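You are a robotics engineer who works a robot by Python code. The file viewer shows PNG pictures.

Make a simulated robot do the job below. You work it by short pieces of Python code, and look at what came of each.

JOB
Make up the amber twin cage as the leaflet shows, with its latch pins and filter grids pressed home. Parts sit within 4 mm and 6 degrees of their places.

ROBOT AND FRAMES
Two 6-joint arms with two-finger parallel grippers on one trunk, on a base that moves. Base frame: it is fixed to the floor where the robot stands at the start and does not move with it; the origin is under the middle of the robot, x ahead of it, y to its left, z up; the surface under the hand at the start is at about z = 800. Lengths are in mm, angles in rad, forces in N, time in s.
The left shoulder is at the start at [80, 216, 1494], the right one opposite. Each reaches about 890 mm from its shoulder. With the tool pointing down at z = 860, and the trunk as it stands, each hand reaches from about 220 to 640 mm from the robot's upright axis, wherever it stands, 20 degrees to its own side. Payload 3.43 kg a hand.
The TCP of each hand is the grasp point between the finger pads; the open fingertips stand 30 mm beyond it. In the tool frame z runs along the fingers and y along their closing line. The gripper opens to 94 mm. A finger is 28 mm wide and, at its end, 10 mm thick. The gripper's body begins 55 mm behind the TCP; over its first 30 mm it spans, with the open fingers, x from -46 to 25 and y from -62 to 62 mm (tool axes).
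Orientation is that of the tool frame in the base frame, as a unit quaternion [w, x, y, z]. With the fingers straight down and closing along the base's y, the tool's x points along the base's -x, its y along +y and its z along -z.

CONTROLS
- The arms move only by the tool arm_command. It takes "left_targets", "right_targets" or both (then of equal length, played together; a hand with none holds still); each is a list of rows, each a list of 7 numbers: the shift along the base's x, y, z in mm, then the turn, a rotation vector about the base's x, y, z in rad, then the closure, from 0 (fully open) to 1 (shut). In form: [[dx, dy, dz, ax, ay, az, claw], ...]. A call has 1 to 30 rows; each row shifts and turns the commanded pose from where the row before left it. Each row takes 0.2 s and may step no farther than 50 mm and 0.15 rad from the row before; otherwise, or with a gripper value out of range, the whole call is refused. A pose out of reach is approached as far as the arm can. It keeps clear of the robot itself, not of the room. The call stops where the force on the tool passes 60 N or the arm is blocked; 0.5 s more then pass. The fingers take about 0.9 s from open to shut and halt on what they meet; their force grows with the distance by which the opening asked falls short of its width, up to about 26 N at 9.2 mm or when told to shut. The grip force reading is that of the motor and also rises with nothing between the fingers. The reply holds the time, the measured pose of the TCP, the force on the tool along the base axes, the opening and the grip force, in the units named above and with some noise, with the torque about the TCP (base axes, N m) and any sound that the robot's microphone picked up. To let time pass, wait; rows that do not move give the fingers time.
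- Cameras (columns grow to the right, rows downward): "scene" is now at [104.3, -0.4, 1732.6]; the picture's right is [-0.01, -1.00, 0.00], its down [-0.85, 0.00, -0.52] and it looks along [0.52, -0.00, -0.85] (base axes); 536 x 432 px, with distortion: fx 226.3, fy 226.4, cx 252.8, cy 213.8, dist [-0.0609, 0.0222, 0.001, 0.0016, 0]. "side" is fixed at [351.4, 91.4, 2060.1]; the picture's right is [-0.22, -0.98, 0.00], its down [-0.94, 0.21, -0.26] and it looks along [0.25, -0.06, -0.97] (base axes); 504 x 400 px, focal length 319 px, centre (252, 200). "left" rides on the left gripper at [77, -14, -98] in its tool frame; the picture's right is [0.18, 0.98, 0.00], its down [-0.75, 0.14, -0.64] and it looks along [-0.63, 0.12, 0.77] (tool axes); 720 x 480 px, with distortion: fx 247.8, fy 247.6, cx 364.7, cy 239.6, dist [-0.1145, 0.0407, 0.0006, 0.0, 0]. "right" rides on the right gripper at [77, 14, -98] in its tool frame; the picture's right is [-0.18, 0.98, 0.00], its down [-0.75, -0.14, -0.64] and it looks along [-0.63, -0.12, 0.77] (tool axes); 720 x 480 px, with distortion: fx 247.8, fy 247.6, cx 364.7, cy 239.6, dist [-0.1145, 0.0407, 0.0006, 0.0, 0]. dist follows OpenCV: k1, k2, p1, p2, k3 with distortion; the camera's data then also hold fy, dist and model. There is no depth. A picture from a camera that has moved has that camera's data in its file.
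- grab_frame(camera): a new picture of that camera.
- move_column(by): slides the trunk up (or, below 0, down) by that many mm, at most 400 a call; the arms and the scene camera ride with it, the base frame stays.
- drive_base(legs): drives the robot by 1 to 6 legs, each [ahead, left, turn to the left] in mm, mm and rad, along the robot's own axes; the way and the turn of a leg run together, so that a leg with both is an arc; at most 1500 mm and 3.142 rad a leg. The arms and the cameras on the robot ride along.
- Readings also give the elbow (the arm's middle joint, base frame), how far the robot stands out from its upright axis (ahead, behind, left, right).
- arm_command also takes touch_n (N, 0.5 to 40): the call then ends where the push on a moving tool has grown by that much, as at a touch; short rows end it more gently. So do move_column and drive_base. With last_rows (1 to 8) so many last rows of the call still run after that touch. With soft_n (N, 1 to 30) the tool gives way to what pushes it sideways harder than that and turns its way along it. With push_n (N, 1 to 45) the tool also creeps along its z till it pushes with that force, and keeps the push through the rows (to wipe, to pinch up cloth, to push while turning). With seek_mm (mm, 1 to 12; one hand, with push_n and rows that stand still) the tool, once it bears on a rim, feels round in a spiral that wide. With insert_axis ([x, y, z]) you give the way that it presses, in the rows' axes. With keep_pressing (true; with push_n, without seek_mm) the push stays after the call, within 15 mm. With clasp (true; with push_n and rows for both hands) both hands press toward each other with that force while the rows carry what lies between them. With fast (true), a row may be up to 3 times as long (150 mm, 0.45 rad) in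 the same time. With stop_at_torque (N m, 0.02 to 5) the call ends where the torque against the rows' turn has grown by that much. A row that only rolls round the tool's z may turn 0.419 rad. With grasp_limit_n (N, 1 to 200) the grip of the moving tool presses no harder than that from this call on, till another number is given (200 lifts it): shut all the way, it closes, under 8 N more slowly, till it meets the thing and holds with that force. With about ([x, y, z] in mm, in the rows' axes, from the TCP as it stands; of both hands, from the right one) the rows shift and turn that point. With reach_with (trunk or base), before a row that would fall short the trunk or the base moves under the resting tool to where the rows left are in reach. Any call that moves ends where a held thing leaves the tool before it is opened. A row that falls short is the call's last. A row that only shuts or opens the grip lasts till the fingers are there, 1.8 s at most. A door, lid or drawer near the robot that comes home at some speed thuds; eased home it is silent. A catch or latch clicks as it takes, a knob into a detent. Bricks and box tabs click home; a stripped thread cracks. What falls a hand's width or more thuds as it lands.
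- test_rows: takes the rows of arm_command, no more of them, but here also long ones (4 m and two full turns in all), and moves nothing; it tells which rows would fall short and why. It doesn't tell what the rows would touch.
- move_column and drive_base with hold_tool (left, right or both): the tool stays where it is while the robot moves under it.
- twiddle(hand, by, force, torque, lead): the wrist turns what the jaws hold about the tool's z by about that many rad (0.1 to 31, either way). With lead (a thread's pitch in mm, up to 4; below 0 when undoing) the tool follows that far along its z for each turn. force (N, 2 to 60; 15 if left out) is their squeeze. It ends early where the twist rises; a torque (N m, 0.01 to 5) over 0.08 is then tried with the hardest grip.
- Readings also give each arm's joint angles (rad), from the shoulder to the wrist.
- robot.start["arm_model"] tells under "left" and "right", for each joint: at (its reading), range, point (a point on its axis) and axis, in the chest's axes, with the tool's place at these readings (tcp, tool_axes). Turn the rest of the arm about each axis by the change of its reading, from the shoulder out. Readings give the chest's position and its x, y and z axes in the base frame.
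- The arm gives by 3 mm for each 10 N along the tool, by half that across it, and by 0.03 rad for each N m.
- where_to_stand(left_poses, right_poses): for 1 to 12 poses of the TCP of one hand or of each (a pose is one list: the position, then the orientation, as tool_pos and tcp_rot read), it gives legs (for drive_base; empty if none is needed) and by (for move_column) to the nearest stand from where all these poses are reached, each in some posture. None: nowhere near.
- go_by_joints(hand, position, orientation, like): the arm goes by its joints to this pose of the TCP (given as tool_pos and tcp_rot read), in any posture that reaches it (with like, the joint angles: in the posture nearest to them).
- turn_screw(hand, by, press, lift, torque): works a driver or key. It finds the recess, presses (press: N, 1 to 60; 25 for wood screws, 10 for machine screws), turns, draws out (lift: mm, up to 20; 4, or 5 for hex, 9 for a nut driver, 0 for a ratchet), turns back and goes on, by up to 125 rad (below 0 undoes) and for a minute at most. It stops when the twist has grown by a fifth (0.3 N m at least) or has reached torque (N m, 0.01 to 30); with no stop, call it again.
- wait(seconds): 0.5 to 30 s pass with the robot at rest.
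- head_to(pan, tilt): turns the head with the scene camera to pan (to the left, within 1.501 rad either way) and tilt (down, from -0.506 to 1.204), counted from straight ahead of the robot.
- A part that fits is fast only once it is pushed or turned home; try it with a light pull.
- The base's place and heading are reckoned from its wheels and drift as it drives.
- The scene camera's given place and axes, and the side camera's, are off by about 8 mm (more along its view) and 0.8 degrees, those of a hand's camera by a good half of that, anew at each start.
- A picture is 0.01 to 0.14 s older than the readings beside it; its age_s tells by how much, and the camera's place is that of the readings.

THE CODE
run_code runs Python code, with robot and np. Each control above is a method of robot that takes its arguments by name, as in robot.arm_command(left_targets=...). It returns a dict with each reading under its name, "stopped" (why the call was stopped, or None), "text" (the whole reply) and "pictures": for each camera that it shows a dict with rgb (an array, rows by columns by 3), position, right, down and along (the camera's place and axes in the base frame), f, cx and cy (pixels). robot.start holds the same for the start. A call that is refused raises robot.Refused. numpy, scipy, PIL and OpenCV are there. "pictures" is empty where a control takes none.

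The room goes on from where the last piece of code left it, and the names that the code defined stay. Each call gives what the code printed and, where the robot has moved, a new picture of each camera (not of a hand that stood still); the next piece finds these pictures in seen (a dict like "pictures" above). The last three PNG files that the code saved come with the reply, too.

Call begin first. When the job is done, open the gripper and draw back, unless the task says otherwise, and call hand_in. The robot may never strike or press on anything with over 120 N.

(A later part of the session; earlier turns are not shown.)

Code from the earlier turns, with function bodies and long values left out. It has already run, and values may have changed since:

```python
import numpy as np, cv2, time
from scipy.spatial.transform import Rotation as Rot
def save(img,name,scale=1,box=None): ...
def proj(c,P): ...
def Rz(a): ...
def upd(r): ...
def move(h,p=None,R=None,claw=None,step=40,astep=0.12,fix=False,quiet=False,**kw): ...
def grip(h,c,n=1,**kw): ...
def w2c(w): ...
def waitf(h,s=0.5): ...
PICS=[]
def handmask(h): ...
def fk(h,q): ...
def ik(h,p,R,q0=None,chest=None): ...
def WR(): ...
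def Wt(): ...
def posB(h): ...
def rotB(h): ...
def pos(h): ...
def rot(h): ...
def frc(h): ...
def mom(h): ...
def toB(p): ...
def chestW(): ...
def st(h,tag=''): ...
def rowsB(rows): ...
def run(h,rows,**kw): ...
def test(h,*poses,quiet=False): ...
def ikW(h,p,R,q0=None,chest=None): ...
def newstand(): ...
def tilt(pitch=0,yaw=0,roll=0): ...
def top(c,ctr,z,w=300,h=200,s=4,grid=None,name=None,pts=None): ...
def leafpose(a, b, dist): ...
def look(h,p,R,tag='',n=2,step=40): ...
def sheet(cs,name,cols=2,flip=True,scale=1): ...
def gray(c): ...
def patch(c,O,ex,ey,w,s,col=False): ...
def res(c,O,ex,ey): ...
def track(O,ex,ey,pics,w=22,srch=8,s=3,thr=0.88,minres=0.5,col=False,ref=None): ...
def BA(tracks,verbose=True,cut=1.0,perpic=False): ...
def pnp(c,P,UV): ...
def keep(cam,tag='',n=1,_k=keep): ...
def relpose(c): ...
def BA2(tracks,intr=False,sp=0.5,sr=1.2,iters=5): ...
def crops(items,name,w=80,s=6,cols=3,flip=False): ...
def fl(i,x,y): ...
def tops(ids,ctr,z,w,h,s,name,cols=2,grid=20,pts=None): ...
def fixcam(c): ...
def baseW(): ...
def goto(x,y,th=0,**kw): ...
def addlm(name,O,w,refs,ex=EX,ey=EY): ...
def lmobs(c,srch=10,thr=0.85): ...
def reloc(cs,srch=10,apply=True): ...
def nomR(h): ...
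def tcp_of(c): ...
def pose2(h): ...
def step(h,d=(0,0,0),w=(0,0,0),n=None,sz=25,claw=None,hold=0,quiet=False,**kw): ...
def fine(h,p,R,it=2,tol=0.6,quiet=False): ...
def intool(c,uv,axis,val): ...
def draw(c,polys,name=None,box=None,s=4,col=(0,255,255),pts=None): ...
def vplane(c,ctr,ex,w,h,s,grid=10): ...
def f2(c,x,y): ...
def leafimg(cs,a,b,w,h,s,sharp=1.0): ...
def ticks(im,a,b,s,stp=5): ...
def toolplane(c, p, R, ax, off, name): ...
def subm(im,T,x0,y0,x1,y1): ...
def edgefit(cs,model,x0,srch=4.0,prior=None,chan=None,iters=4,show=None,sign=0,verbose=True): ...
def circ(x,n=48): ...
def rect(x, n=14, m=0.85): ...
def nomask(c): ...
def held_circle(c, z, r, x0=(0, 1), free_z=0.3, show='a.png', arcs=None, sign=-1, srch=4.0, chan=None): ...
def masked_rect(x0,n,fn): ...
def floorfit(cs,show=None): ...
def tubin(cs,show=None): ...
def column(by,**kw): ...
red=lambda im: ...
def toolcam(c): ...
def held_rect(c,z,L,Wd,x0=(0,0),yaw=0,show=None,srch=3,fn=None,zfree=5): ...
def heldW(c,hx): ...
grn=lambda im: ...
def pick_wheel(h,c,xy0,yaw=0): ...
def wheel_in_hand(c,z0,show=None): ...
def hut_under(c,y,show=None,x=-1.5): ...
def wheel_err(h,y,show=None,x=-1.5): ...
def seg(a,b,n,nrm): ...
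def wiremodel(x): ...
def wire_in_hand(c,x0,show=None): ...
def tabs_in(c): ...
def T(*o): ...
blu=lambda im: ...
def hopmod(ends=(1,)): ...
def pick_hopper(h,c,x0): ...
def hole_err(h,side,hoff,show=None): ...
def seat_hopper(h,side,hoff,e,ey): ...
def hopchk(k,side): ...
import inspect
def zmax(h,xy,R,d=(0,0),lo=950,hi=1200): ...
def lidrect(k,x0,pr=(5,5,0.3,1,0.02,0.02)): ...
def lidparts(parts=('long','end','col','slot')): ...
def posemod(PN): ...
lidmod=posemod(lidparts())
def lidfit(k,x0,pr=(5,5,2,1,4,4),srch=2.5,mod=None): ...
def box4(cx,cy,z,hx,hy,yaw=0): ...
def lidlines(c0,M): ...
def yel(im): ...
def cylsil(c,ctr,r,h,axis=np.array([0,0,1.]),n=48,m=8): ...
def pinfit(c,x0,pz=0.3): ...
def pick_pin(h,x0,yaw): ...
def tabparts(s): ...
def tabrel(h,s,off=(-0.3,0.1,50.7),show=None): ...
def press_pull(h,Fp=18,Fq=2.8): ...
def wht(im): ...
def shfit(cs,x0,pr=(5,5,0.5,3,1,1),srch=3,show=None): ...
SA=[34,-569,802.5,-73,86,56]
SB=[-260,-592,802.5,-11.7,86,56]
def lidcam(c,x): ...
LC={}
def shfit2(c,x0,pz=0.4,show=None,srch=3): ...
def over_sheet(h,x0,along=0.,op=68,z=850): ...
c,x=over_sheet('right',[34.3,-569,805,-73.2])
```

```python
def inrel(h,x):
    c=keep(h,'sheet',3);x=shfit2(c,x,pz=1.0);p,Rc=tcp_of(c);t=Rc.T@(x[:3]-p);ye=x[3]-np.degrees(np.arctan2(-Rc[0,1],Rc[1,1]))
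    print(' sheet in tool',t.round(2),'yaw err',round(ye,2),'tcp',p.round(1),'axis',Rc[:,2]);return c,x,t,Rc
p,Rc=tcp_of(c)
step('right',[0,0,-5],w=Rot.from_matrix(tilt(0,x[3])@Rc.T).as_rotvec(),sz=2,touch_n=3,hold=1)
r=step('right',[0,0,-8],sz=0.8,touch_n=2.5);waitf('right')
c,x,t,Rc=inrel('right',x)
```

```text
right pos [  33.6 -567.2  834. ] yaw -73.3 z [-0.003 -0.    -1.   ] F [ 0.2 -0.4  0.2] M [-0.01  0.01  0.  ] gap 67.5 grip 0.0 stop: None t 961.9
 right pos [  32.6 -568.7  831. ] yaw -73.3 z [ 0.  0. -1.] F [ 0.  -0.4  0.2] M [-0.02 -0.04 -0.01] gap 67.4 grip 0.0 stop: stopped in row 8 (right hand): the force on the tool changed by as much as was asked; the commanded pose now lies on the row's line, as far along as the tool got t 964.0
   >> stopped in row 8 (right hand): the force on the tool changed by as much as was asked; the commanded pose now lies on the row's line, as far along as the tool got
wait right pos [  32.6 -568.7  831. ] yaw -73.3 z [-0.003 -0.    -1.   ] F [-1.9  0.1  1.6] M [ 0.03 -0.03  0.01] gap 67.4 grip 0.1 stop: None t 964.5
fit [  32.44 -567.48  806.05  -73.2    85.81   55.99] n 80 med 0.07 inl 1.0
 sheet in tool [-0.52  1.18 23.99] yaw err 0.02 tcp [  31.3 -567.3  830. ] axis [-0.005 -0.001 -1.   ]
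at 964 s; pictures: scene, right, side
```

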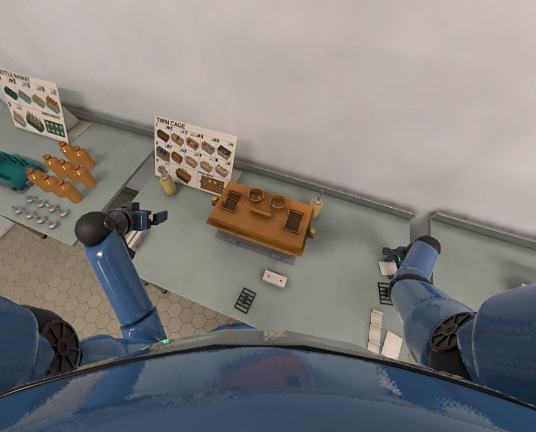

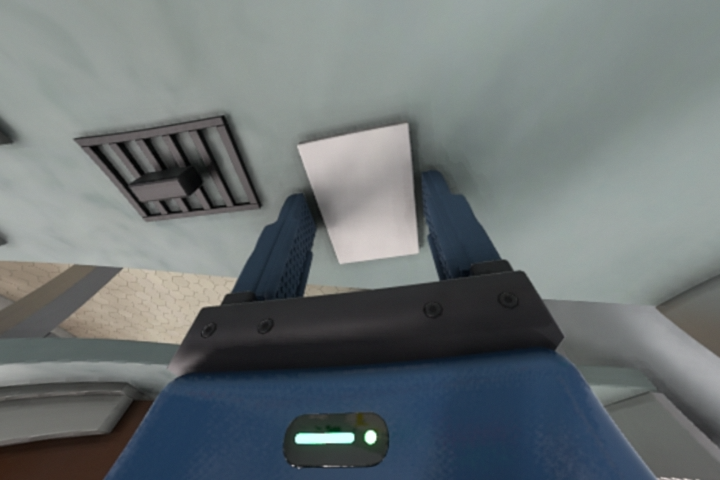

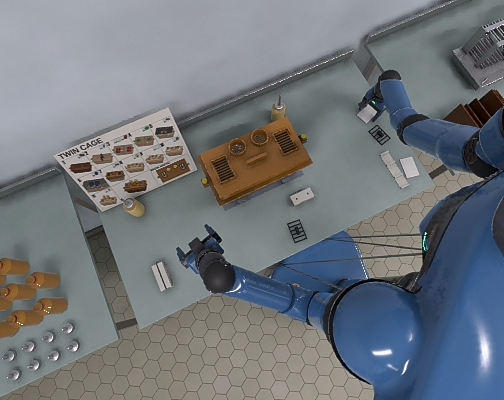

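```python
step('right',Rc@np.array([-0.4,0.6,0])+[0,0,1.2],hold=2,quiet=True);waitf('right')
grip('right',1.0,grasp_limit_n=20);waitf('right')
c,x,t,Rc=inrel('right',x)
step('right',[0,0,30],sz=4);upd(robot.wait(seconds=0.5))
c=keep('right','sheetheld',3)
def shheld(c,x0):
    def mod(x):
        P,N=rect([0,0,0,0,85.8,56.0],n=24,m=0.9);m=(np.abs(N[:,0])>0.5)|(P[:,0]<-22)
        return posemod((P[m],N[m]))(x)
    return edgefit([toolcam(c)],mod,x0,prior=[3,1,1,1,15,30],srch=3,chan=wht,sign=-1)
SH=shheld(c,[-t[0],0,-t[2],0,0,0])
```

```text
wait right pos [  33.6 -568.2  831.5] yaw -73.3 z [-0.003 -0.    -1.   ] F [-0.2 -0.1  0.5] M [0. 0. 0.] gap 67.5 grip 0.1 stop: None t 965.6
grip right pos [  33.2 -568.2  832. ] yaw -73.3 z [-0.003 -0.    -1.   ] F [-0.2  1.  -0.1] M [0.   0.   0.02] gap 55.0 grip 17.6 stop: None t 966.9
wait right pos [  33.5 -568.3  832. ] yaw -73.3 z [-0.003 -0.    -1.   ] F [-0.3 -0.2  0.9] M [-0.01  0.02 -0.01] gap 55.0 grip 17.8 stop: None t 967.4
fit [  33.33 -567.44  807.25  -73.29   85.81   55.99] n 80 med 0.07 inl 0.99
 sheet in tool [ 0.47 -0.3  24.96] yaw err 0.04 tcp [  33.9 -567.8  832.2] axis [-0.006 -0.    -1.   ]
 right pos [  31.7 -566.1  861.3] yaw -73.3 z [-0.003 -0.    -1.   ] F [ 0.7  0.2 -0.6] M [ 0.04 -0.02  0.03] gap 55.0 grip 17.6 stop: None t 969.4
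fit [ -1.15   0.91 -24.25   2.46  39.16  -5.89] n 57 med 0.13 inl 0.95
at 970 s; pictures: scene, right, side
```

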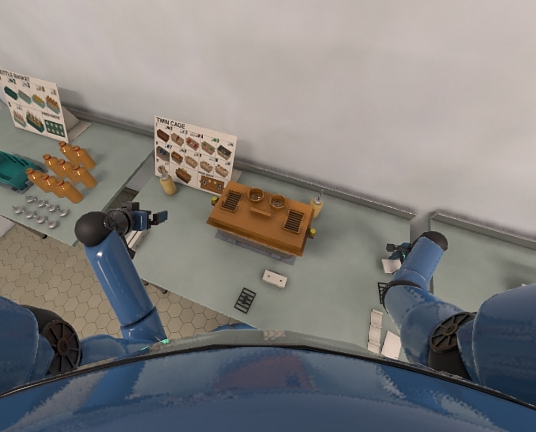

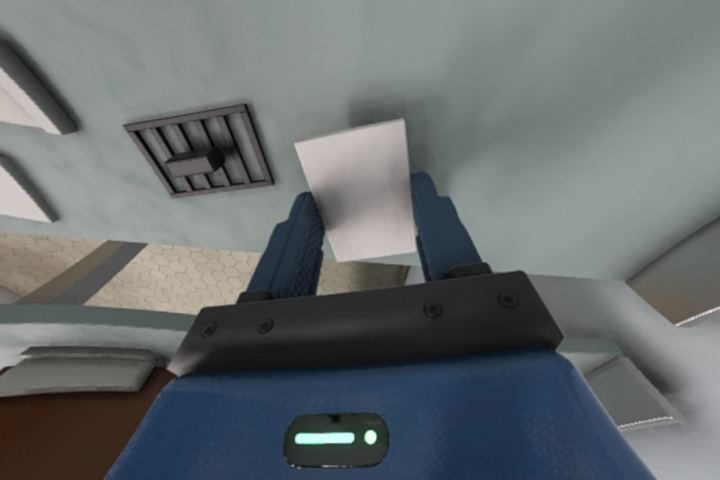

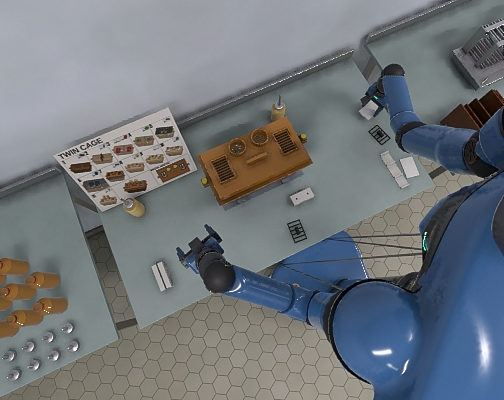

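```python
n=c['id'];save(np.hstack([top(toolcam(k),(0,0),-25,80,110,7,grid=5) for k in (PICS[n-1],c)]),'a.png')
```

```text
at 970 s; pictures: a.png
```

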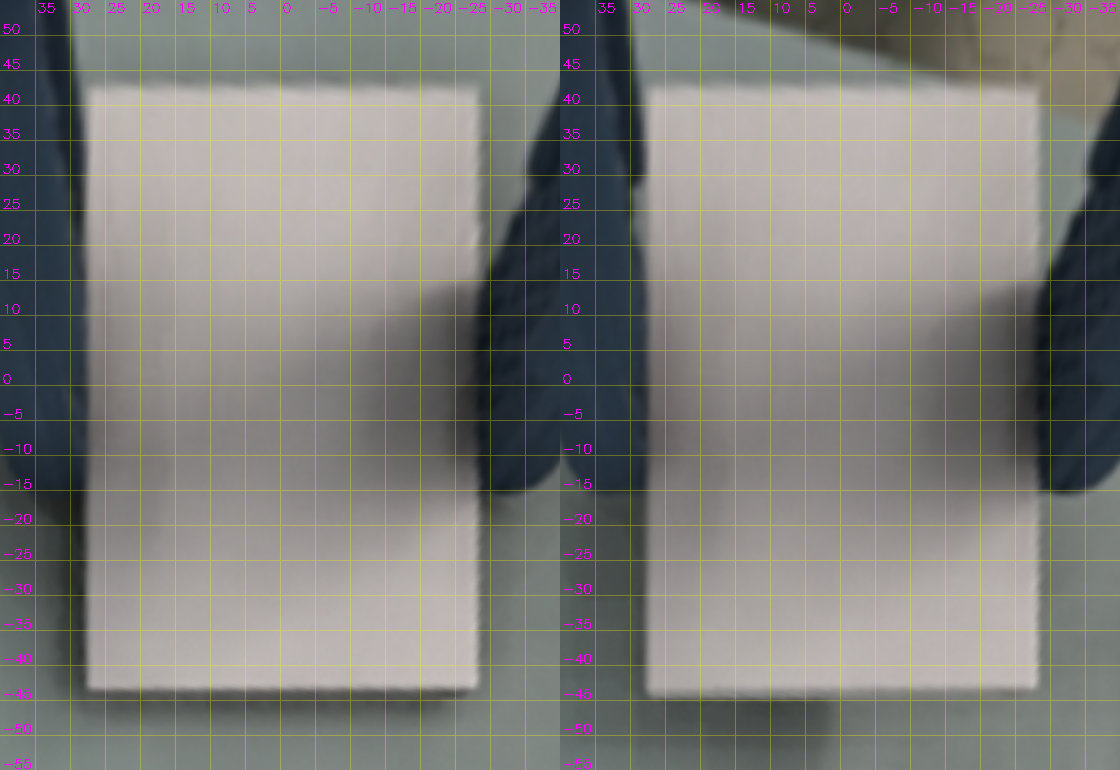

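```python
SH=np.array([-0.45,-0.3,-25.0,0.04])
print(test('right',((20,-480,1000),tilt(0,-35)),((0,-330,1035),tilt(0,0)),((-1,-124.6,1035),tilt(0,0))))
move('right',(20,-480,1000),tilt(0,-35),step=25,astep=0.1,quiet=True);move('right',(0,-330,1035),tilt(0,0),step=25,astep=0.1)
if pos('right')[2]>1030:
    move('right',(-1,-124.5,1035),tilt(0,0),step=25);upd(robot.wait(seconds=0.5))
    c=keep('right','pocket',3)
    def notwhite(c):
        d=dict(c);im=c['rgb'].astype(np.float32);good=(red(im)>12)|(im.max(2)<0)
        bad=(im[...,2]>im[...,0]*1.05)&(im.max(2)<110)
        m=np.where(cv2.dilate(bad.astype(np.uint8),np.ones((5,5),np.uint8))>0,0,255).astype(np.uint8);m[272:]=0
        P=(box4(SH[0],SH[1],SH[2],44,29)@np.eye(3));uv=proj(toolcam(c),P);cv2.fillPoly(m,[uv.round().astype(np.int32)],0)
        cv2.polylines(m,[uv.round().astype(np.int32)],True,0,7);d['mask']=m;return d
    L=lidfit(notwhite(c),[-1.2,-0.3,980.6,-90,0,0],pr=(5,5,2,1,4,4),srch=4);L=lidfit(notwhite(c),L,pr=(5,5,2,1,4,4))
    top(c,(-1,-125),L[2]+10.5,110,130,7,grid=5,name='a.png')
```

```text
right 6 rows: every row is in reach
True
 right pos [   0.6 -335.8 1033.8] yaw -2.0 z [ 0.001  0.004 -1.   ] F [-0.1 -0.1 -0.4] M [-0.    0.02 -0.01] gap 55.0 grip 18.2 stop: None t 973.7
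   >> right hand out of reach, approached as far as the arm can: row 7 (row 7: joint 5 at its end (1 is at the shoulder); short by 9.0 mm and 0.035 rad)
   !! off target by [ 0.589 -5.764 -1.2  ]
 right pos [  -0.6 -122.8 1032.2] yaw -0.0 z [ 0.004  0.003 -1.   ] F [-0.2 -0.1  0. ] M [-0.02 -0.    0.02] gap 55.0 grip 17.1 stop: None t 976.0
fit [  0.15   0.4  981.43 -89.75  -3.24   0.41] n 164 med 0.16 inl 0.93
fit [  0.15   0.41 981.45 -89.75  -3.81   0.63] n 164 med 0.16 inl 0.93
at 976 s; pictures: scene, right, side, a.png
```

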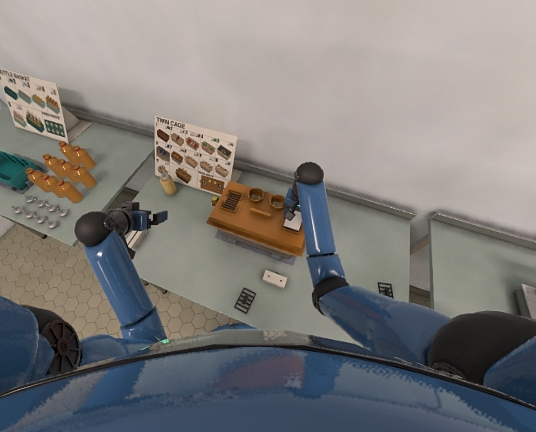

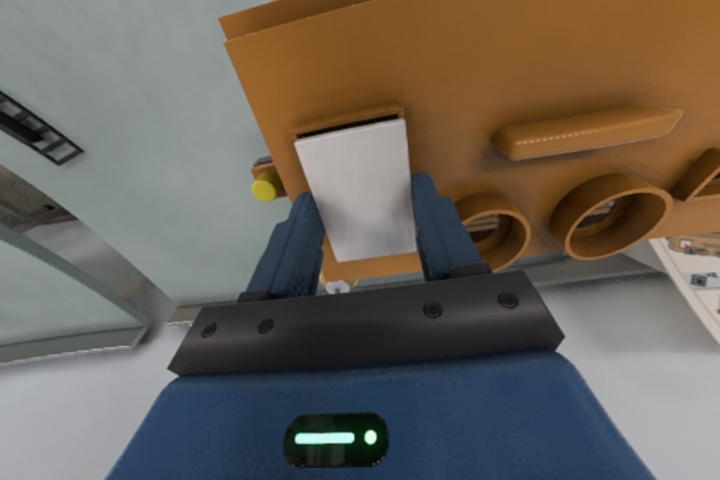

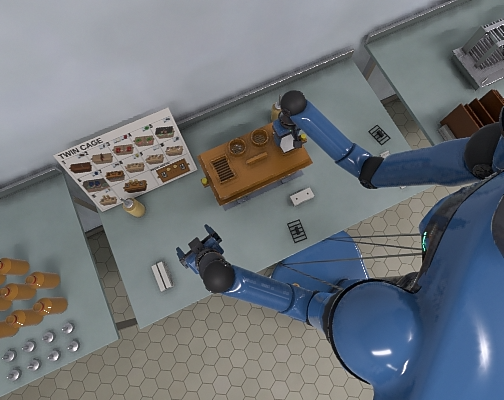

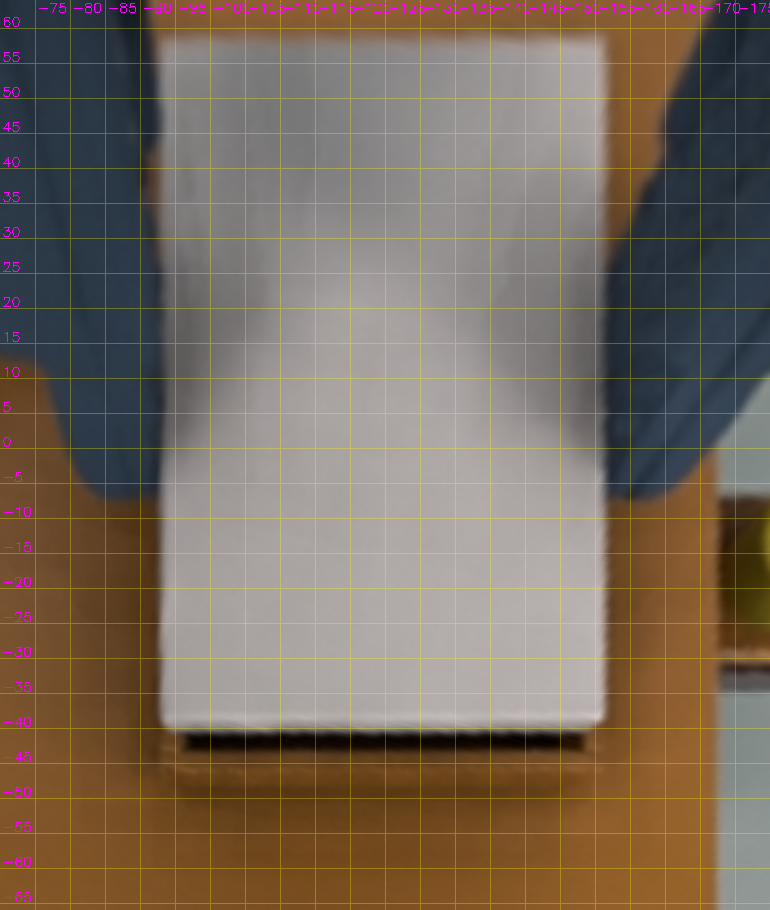

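```python
def pocket_err(h,side,H,maskf,L0=None,img='a.png',zimg=10.5):
    """side -1: right pocket; H: held centre (tool-down frame) and yaw"""
    upd(robot.wait(seconds=0.5));c=keep(h,'pocket',4);m=maskf(c)
    L=np.array([-0.5,0,981,-90,0,0.]) if L0 is None else L0
    L=edgefit([m],lidmod,L,prior=[5,5,2,1,4,4],srch=4,chan=red,sign=-1,verbose=False);L=lidfit(m,L,pr=(5,5,2,1,4,4))
    lc=lidcam(c,L);RL=Rz(np.radians(L[3]))@Rot.from_rotvec([L[4]/1000,L[5]/1000,0]).as_matrix()
    pk=L[:3]+RL@np.array([-side*123.9,0,0]);c0,M=heldW(c,H)
    ye=np.degrees(np.arctan2(M[1,0],M[0,0]))-(L[3]+90);tl=np.cross(RL[:,2],M[:,2])
    e=c0-pk;print('held - pocket',e.round(2),'yaw err',round(ye,2),'tilt mrad',(tl*1000).round(1),'tcp',tcp_of(c)[0].round(1),'F',frc(h).round(1))
    if img:
        im=top(c,pk[:2]+[-20,0],L[2]+zimg,90,80,11,grid=None)
        for hx,hy in((43.9,28.8),(46.9,31.8)):
            Q=box4(pk[0],pk[1],0,hx,hy,L[3]+90)
            uv=np.c_[45*11-(Q[:,1]-pk[1])*11,40*11-(Q[:,0]-pk[0]+20)*11];o=im.copy();cv2.polylines(o,[(uv*16).astype(np.int32)],True,(0,255,255),1,cv2.LINE_AA,4);im=cv2.addWeighted(im,0.6,o,0.4,0)
        save(im,img)
    return e,ye,tl,L,c
e,ye,tl,L,c=pocket_err('right',-1,SH,notwhite,img=None)
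step('right',[-e[0],-e[1],-(e[2]-6-10.5-2)],w=[-tl[0],-tl[1],-np.radians(ye)],sz=3,touch_n=2.5,hold=2)
e,ye,tl,L,c=pocket_err('right',-1,SH,notwhite,L)
```

```text
fit [  0.16   0.44 981.43 -89.75  -2.99  -0.31] n 164 med 0.14 inl 0.94
held - pocket [-0.95  0.37 26.8 ] yaw err -0.14 tilt mrad [ 1.3 -7.6 -0. ] tcp [   0.1 -122.8 1033.3] F [ 0.6 -0.8  0.9]
 right pos [   0.9 -124.  1024.1] yaw -0.0 z [-0.004 -0.002 -1.   ] F [ 0.  -0.3 -0.3] M [ 0.05 -0.02 -0.04] gap 55.0 grip 18.1 stop: None t 978.1
fit [  0.5    1.01 980.15 -89.82  -6.79   2.04] n 153 med 0.13 inl 0.97
held - pocket [ 0.1  -0.24 18.03] yaw err -0.11 tilt mrad [-2.4 -0.2  0. ] tcp [   1.6 -122.8 1022.9] F [-0.4  0.4  0.2]
at 979 s; pictures: scene, right, side, a.png
```

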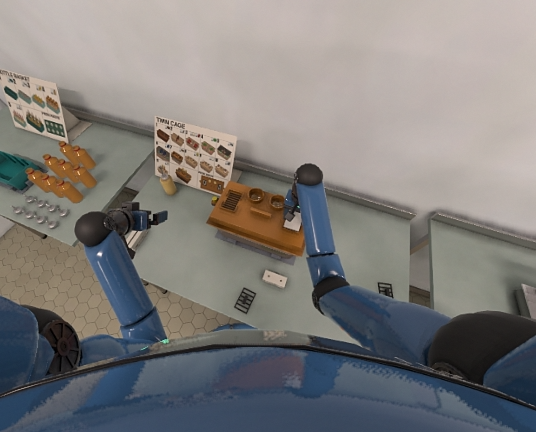

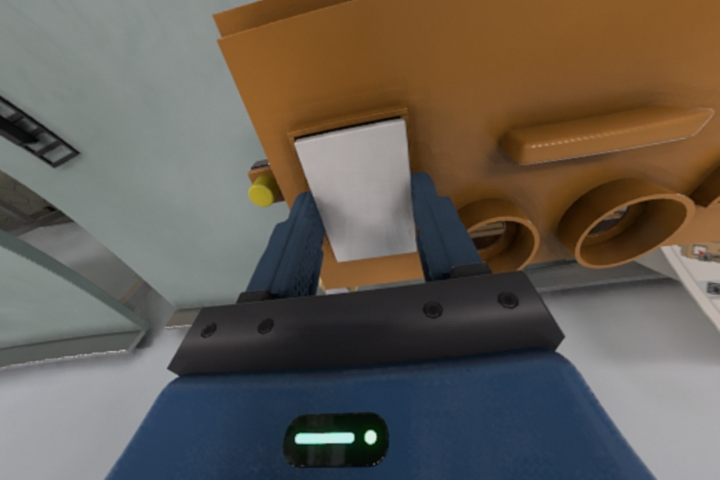

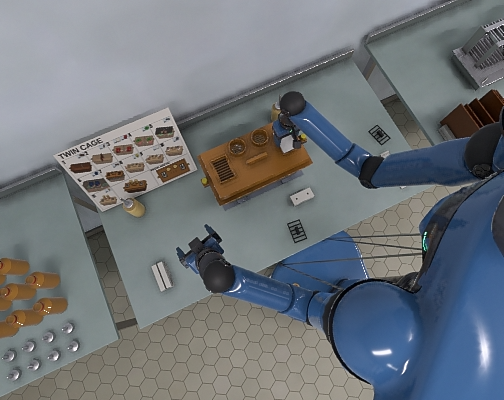

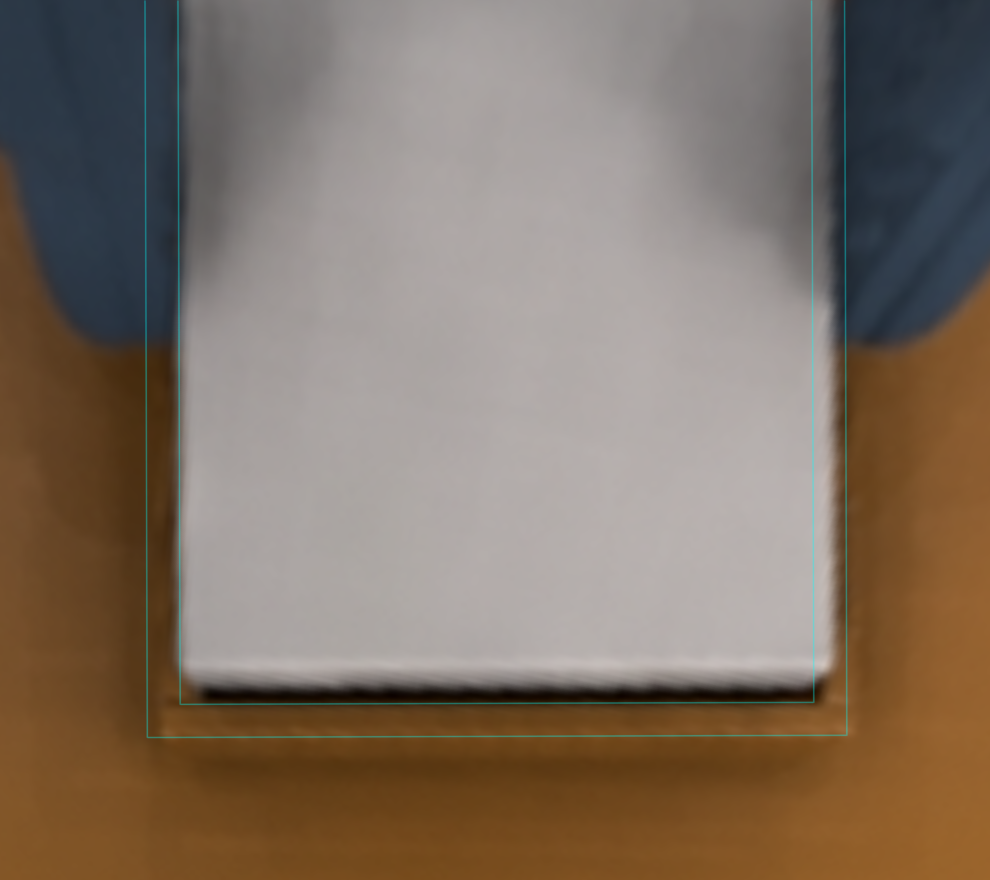

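```python
src=inspect.getsource(pocket_err).replace('-side*123.9','-side*PKY[side]');PKY={-1:125.0,1:124.5};exec(src)
step('right',[0,-0.9,-0.3],w=[0,0,0.002],touch_n=2.5,hold=2)
e,ye,tl,L,c=pocket_err('right',-1,SH,notwhite,L)
```

```text
right pos [   0.8 -124.7 1025.4] yaw -0.0 z [-0.006 -0.001 -1.   ] F [-0.2 -0.9 -0.7] M [-0.   -0.01 -0.01] gap 55.0 grip 17.7 stop: None t 979.7
fit [ -0.47   0.36 981.84 -89.8   -4.25   1.63] n 152 med 0.1 inl 0.95
held - pocket [-0.24 -0.2  18.58] yaw err -0.13 tilt mrad [-3.1  0.1  0. ] tcp [   0.3 -124.5 1025.2] F [-0.3  0.2 -0.7]
at 980 s; pictures: scene, side, a.png
```

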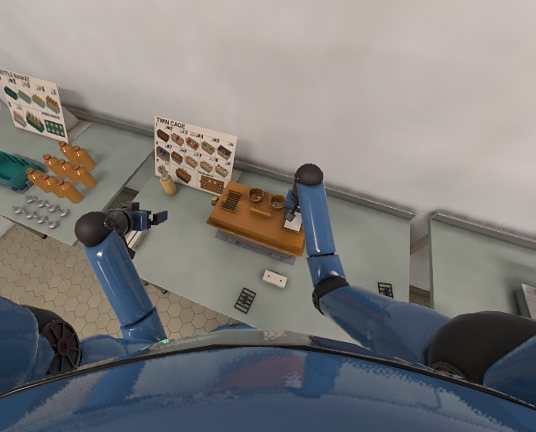

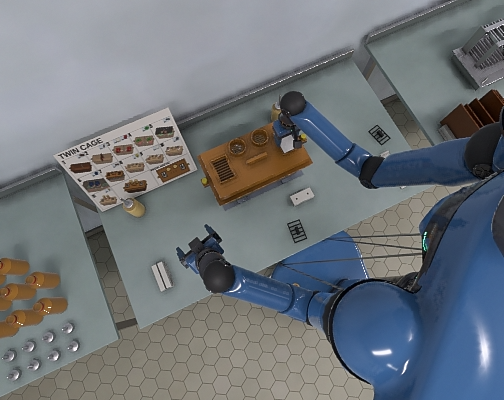

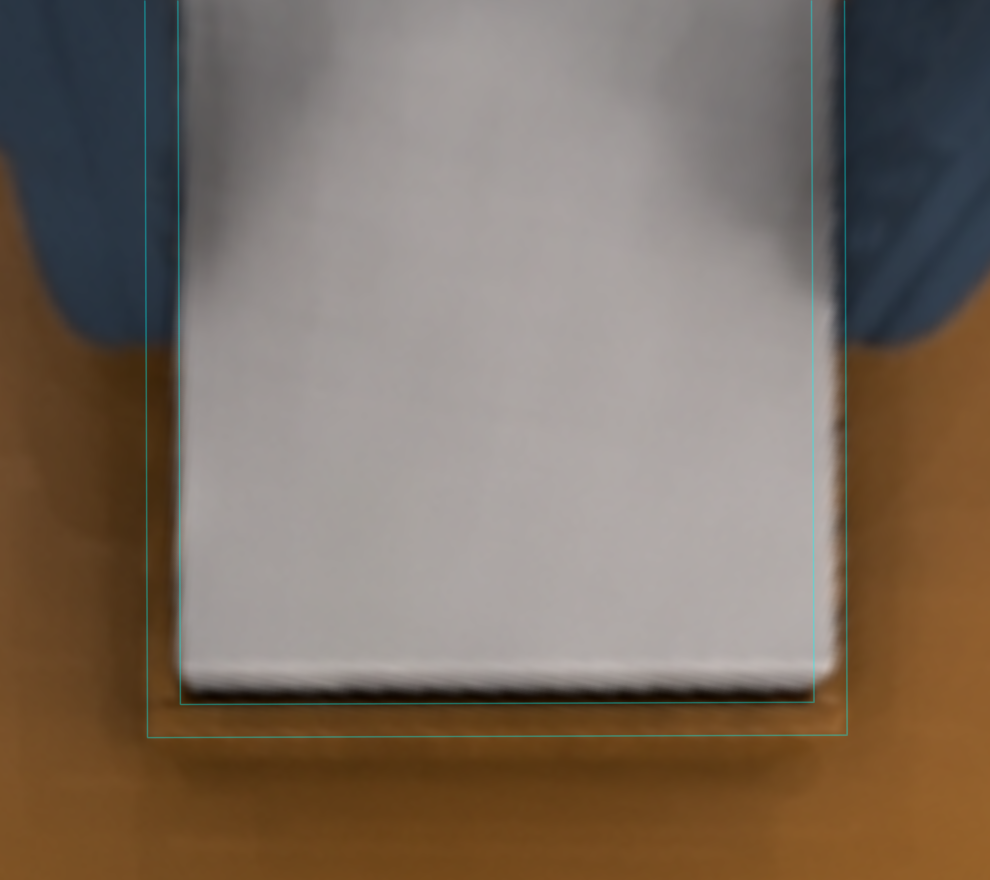

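```python
r=step('right',[0.15,0.1,-16],sz=0.8,touch_n=2.5);waitf('right')
e,ye,tl,L,c=pocket_err('right',-1,SH,notwhite,L)
```

```text
right pos [  -0.3 -124.9 1021.3] yaw -0.0 z [-0.004 -0.002 -1.   ] F [-0.2  0.   1.6] M [ 0.06 -0.   -0.01] gap 55.0 grip 18.0 stop: stopped in row 6 (right hand): the force on the tool changed by as much as was asked; the commanded pose now lies on the row's line, as far along as the tool got t 982.0
   >> stopped in row 6 (right hand): the force on the tool changed by as much as was asked; the commanded pose now lies on the row's line, as far along as the tool got
wait right pos [  -0.3 -124.9 1021.3] yaw -0.0 z [-0.004 -0.002 -1.   ] F [-0.7 -0.8  1.2] M [ 0.02  0.03 -0.03] gap 55.0 grip 18.3 stop: None t 982.5
fit [ -0.86   0.87 980.62 -89.89  -2.92   0.11] n 145 med 0.13 inl 0.94
held - pocket [-0.62 -0.65 15.03] yaw err -0.13 tilt mrad [-1.3  1.2  0. ] tcp [  -0.7 -124.5 1020.6] F [-0.  -1.   0.8]
at 983 s; pictures: scene, right, side, a.png
```

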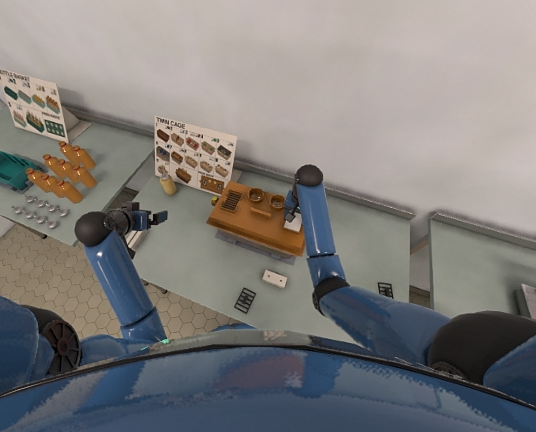

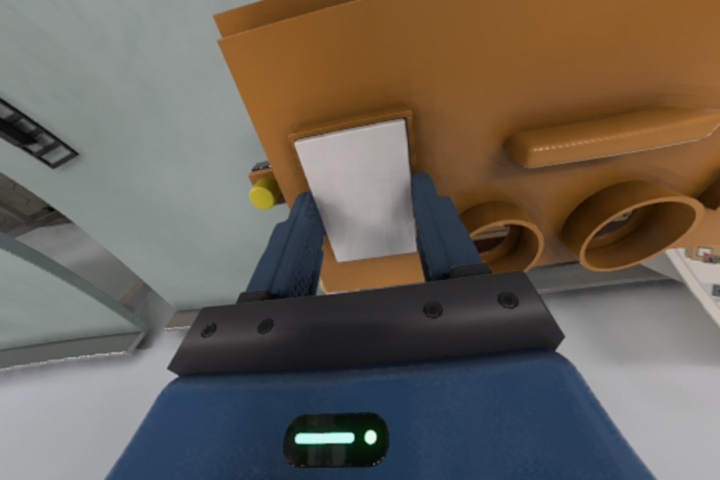

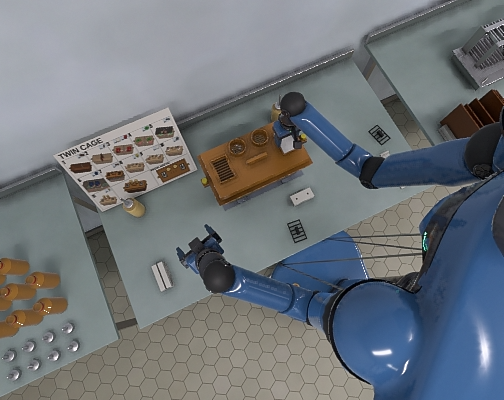

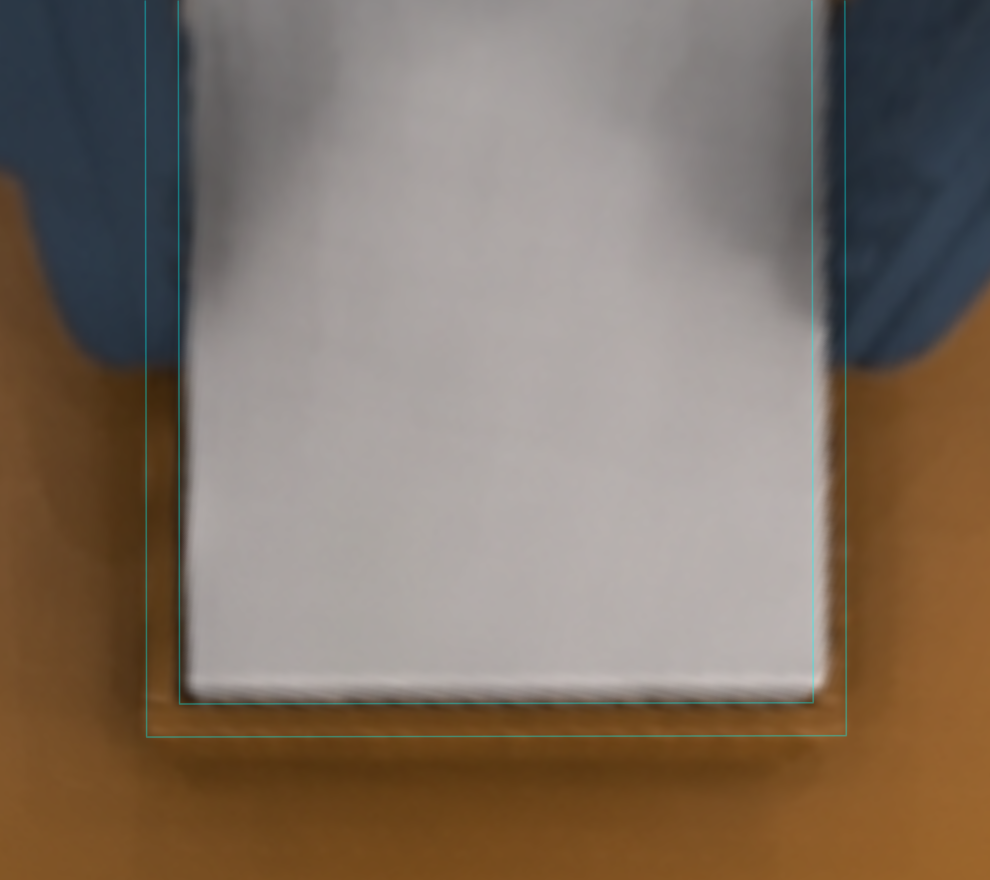

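```python
step('right',[0.6,0.6,1.3],hold=2,quiet=True)
e,ye,tl,L,c=pocket_err('right',-1,SH,notwhite,L,img=None)
for it in range(3):
    if max(abs(e[0]),abs(e[1]))<0.4: break
    step('right',[-e[0],-e[1],0],hold=2,quiet=True)
    e,ye,tl,L,c=pocket_err('right',-1,SH,notwhite,L,img=None)
r=step('right',[0,0,-14],sz=0.7,touch_n=2.5);waitf('right')
e,ye,tl,L,c=pocket_err('right',-1,SH,notwhite,L)
```

```text
fit [ -1.47   0.35 980.95 -89.81  -2.19   1.34] n 152 med 0.13 inl 0.95
held - pocket [-0.19 -0.39 16.36] yaw err -0.14 tilt mrad [-1.9  2.9  0. ] tcp [  -0.7 -124.7 1022.1] F [-0.1 -0.5  0.1]
 right pos [   0.8 -125.  1019.5] yaw -0.0 z [-0.004 -0.002 -1.   ] F [-1.  -0.8  0.1] M [-0.01 -0.01 -0.02] gap 55.0 grip 17.9 stop: stopped in row 4 (right hand): the force on the tool changed by as much as was asked; the commanded pose now lies on the row's line, as far along as the tool got t 985.5
   >> stopped in row 4 (right hand): the force on the tool changed by as much as was asked; the commanded pose now lies on the row's line, as far along as the tool got
wait right pos [   0.8 -125.  1019.5] yaw -0.0 z [-0.004 -0.002 -1.   ] F [-0.4  1.3  0.4] M [-0.01  0.   -0.01] gap 55.0 grip 17.8 stop: None t 986.0
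fit [ -0.96  -0.82 981.18 -89.88  -1.8   -1.31] n 142 med 0.12 inl 0.96
held - pocket [ 0.03 -0.21 14.99] yaw err -0.1 tilt mrad [-1.2  1.3  0. ] tcp [  -0.1 -125.7 1021.3] F [-0.1 -0.5  0.1]
at 987 s; pictures: scene, side, a.png
```

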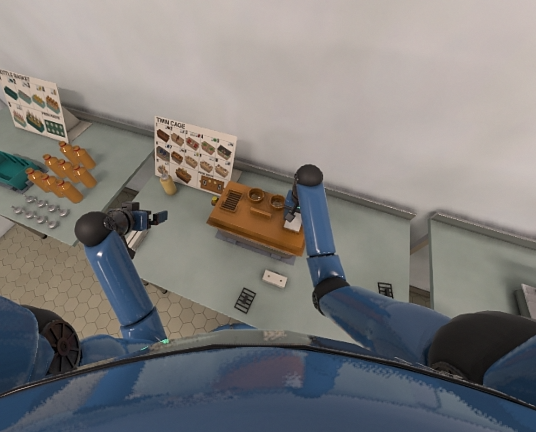

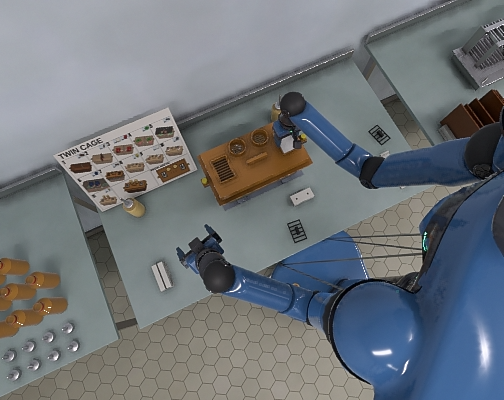

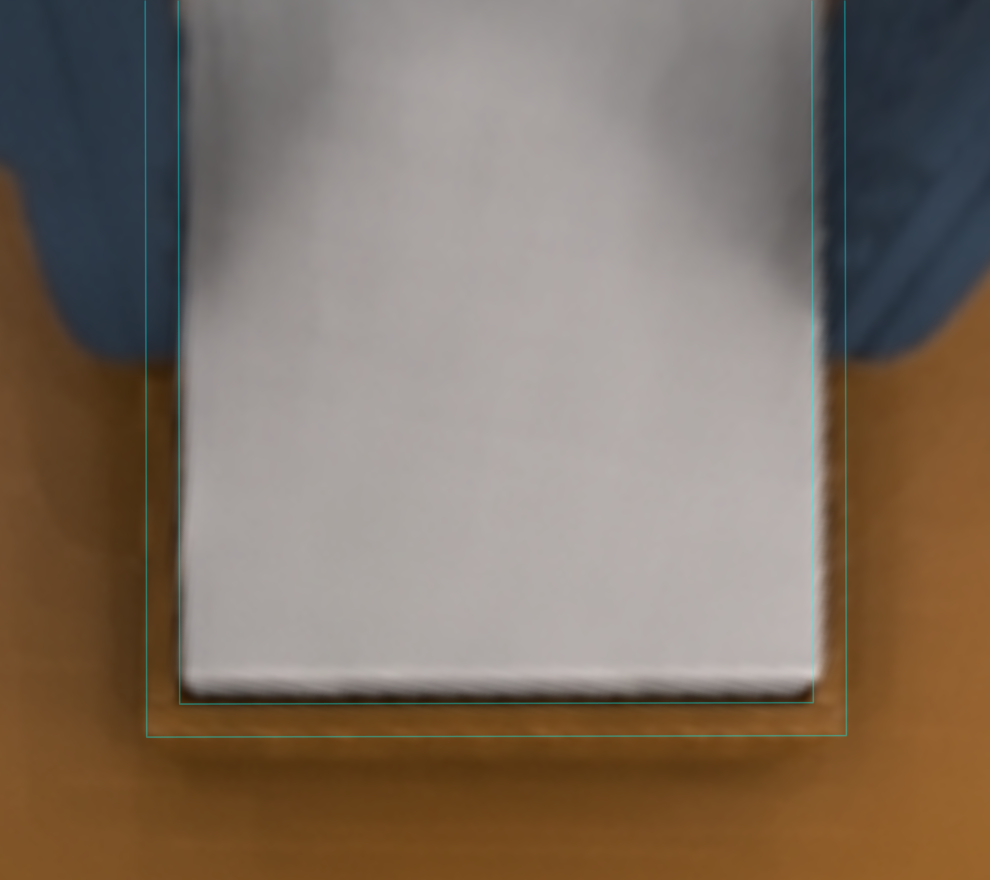

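```python
def wrench(h,n=6):
    F=[];M=[]
    for i in range(n):
        upd(robot.wait(seconds=0.5));F.append(frc(h));M.append(mom(h))
    return np.mean(F,0),np.mean(M,0)
F0,M0=wrench('right');print(F0,M0)
step('right',[0,0,-1.8],hold=2,quiet=True)
F1,M1=wrench('right');print(F1,M1);dF=F1-F0;dM=M1-M0
print('contact x,y (mm)',(-(dM[1]+0.03*dF[0])/dF[2]*1000).round(1),((dM[0]-0.03*dF[1])/dF[2]*1000).round(1))
e,ye,tl,L,c=pocket_err('right',-1,SH,notwhite,L)
```

```text
[-0.144 -0.377  0.6  ] [0.026 0.001 0.003]
[0.869 0.113 2.65 ] [-0.01  -0.076 -0.015]
contact x,y (mm) 22.7 -24.8
fit [  0.09  -0.36 980.24 -89.89  -3.89  -0.65] n 144 med 0.12 inl 0.96
held - pocket [-0.12 -0.29 14.92] yaw err -0.12 tilt mrad [-1.3 -2.3  0. ] tcp [   0.7 -125.3 1020.2] F [1.8 0.2 2.7]
at 994 s; pictures: scene, side, a.png
```

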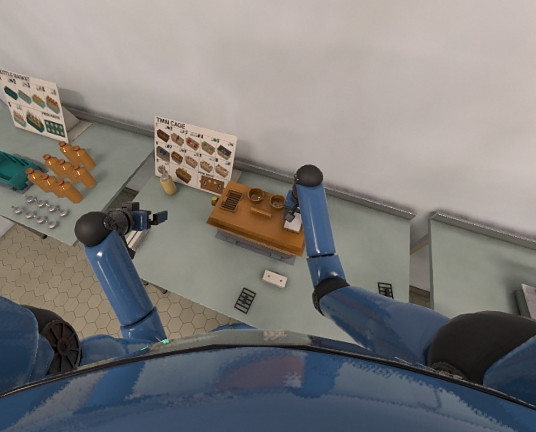

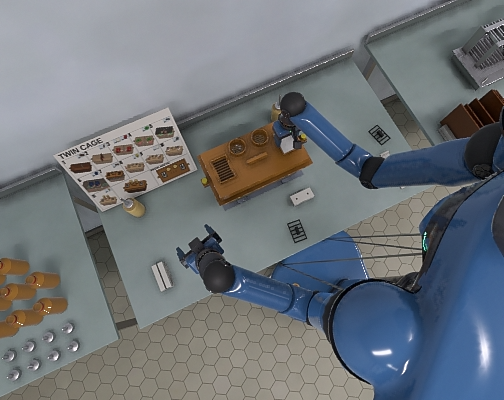

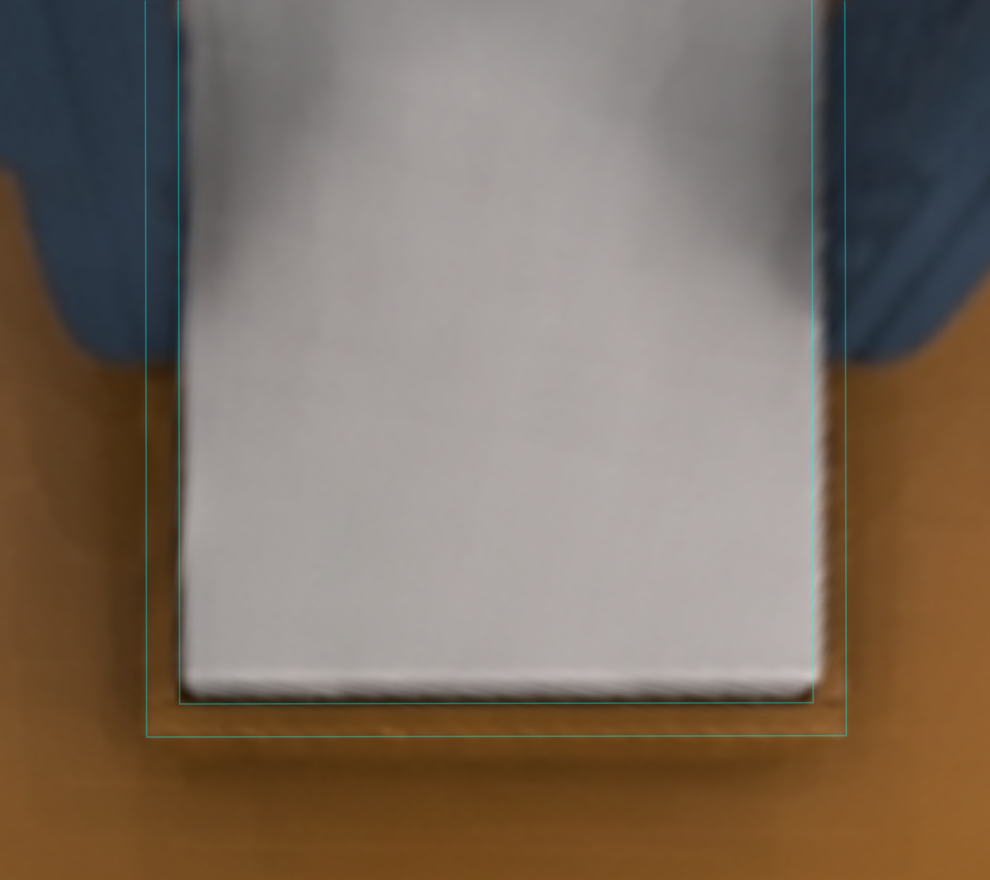

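```python
step('right',[0,0,1.6],hold=2,quiet=True)
step('right',[-0.8,0.2,0],hold=2,quiet=True);waitf('right')
e,ye,tl,L,c=pocket_err('right',-1,SH,notwhite,L,img=None)
r=step('right',[0,0,-13],sz=0.7,touch_n=3.5);waitf('right')
e,ye,tl,L,c=pocket_err('right',-1,SH,notwhite,L)
crops([(c,(300,195)),(c,(425,180))],'b.png',w=50,s=12,cols=2)
```

```text
wait right pos [  -0.8 -124.5 1020.1] yaw -0.1 z [-0.002  0.    -1.   ] F [-0.1 -0.4  0.5] M [ 0.03 -0.04 -0.02] gap 55.0 grip 17.7 stop: None t 995.6
fit [ -1.34   1.23 981.49 -89.84  -2.27   1.92] n 142 med 0.13 inl 0.94
held - pocket [-0.7  -0.42 15.07] yaw err -0.16 tilt mrad [-2.2  0.5  0. ] tcp [  -1.2 -123.9 1021.3] F [ 1.5 -0.3  1.1]
 right pos [  -0.6 -124.5 1020.1] yaw -0.1 z [-0.002  0.    -1.   ] F [0.7 0.5 0.9] M [-0.01 -0.01 -0.01] gap 55.0 grip 17.9 stop: stopped in row 3 (right hand): the force on the tool changed by as much as was asked; the commanded pose now lies on the row's line, as far along as the tool got t 997.2
   >> stopped in row 3 (right hand): the force on the tool changed by as much as was asked; the commanded pose now lies on the row's line, as far along as the tool got
wait right pos [  -0.6 -124.5 1020.1] yaw -0.1 z [-0.002  0.    -1.   ] F [-0.3 -0.9 -0.6] M [ 0.04 -0.02  0.  ] gap 55.0 grip 17.2 stop: None t 997.8
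fit [ -1.4    1.28 981.49 -89.83  -1.74   1.88] n 143 med 0.13 inl 0.93
held - pocket [-0.65 -0.35 15.1 ] yaw err -0.14 tilt mrad [-2.2  1.9  0. ] tcp [  -1.1 -123.8 1021.4] F [-0.6  0.8  1.3]
at 998 s; pictures: scene, side, a.png, b.png
```

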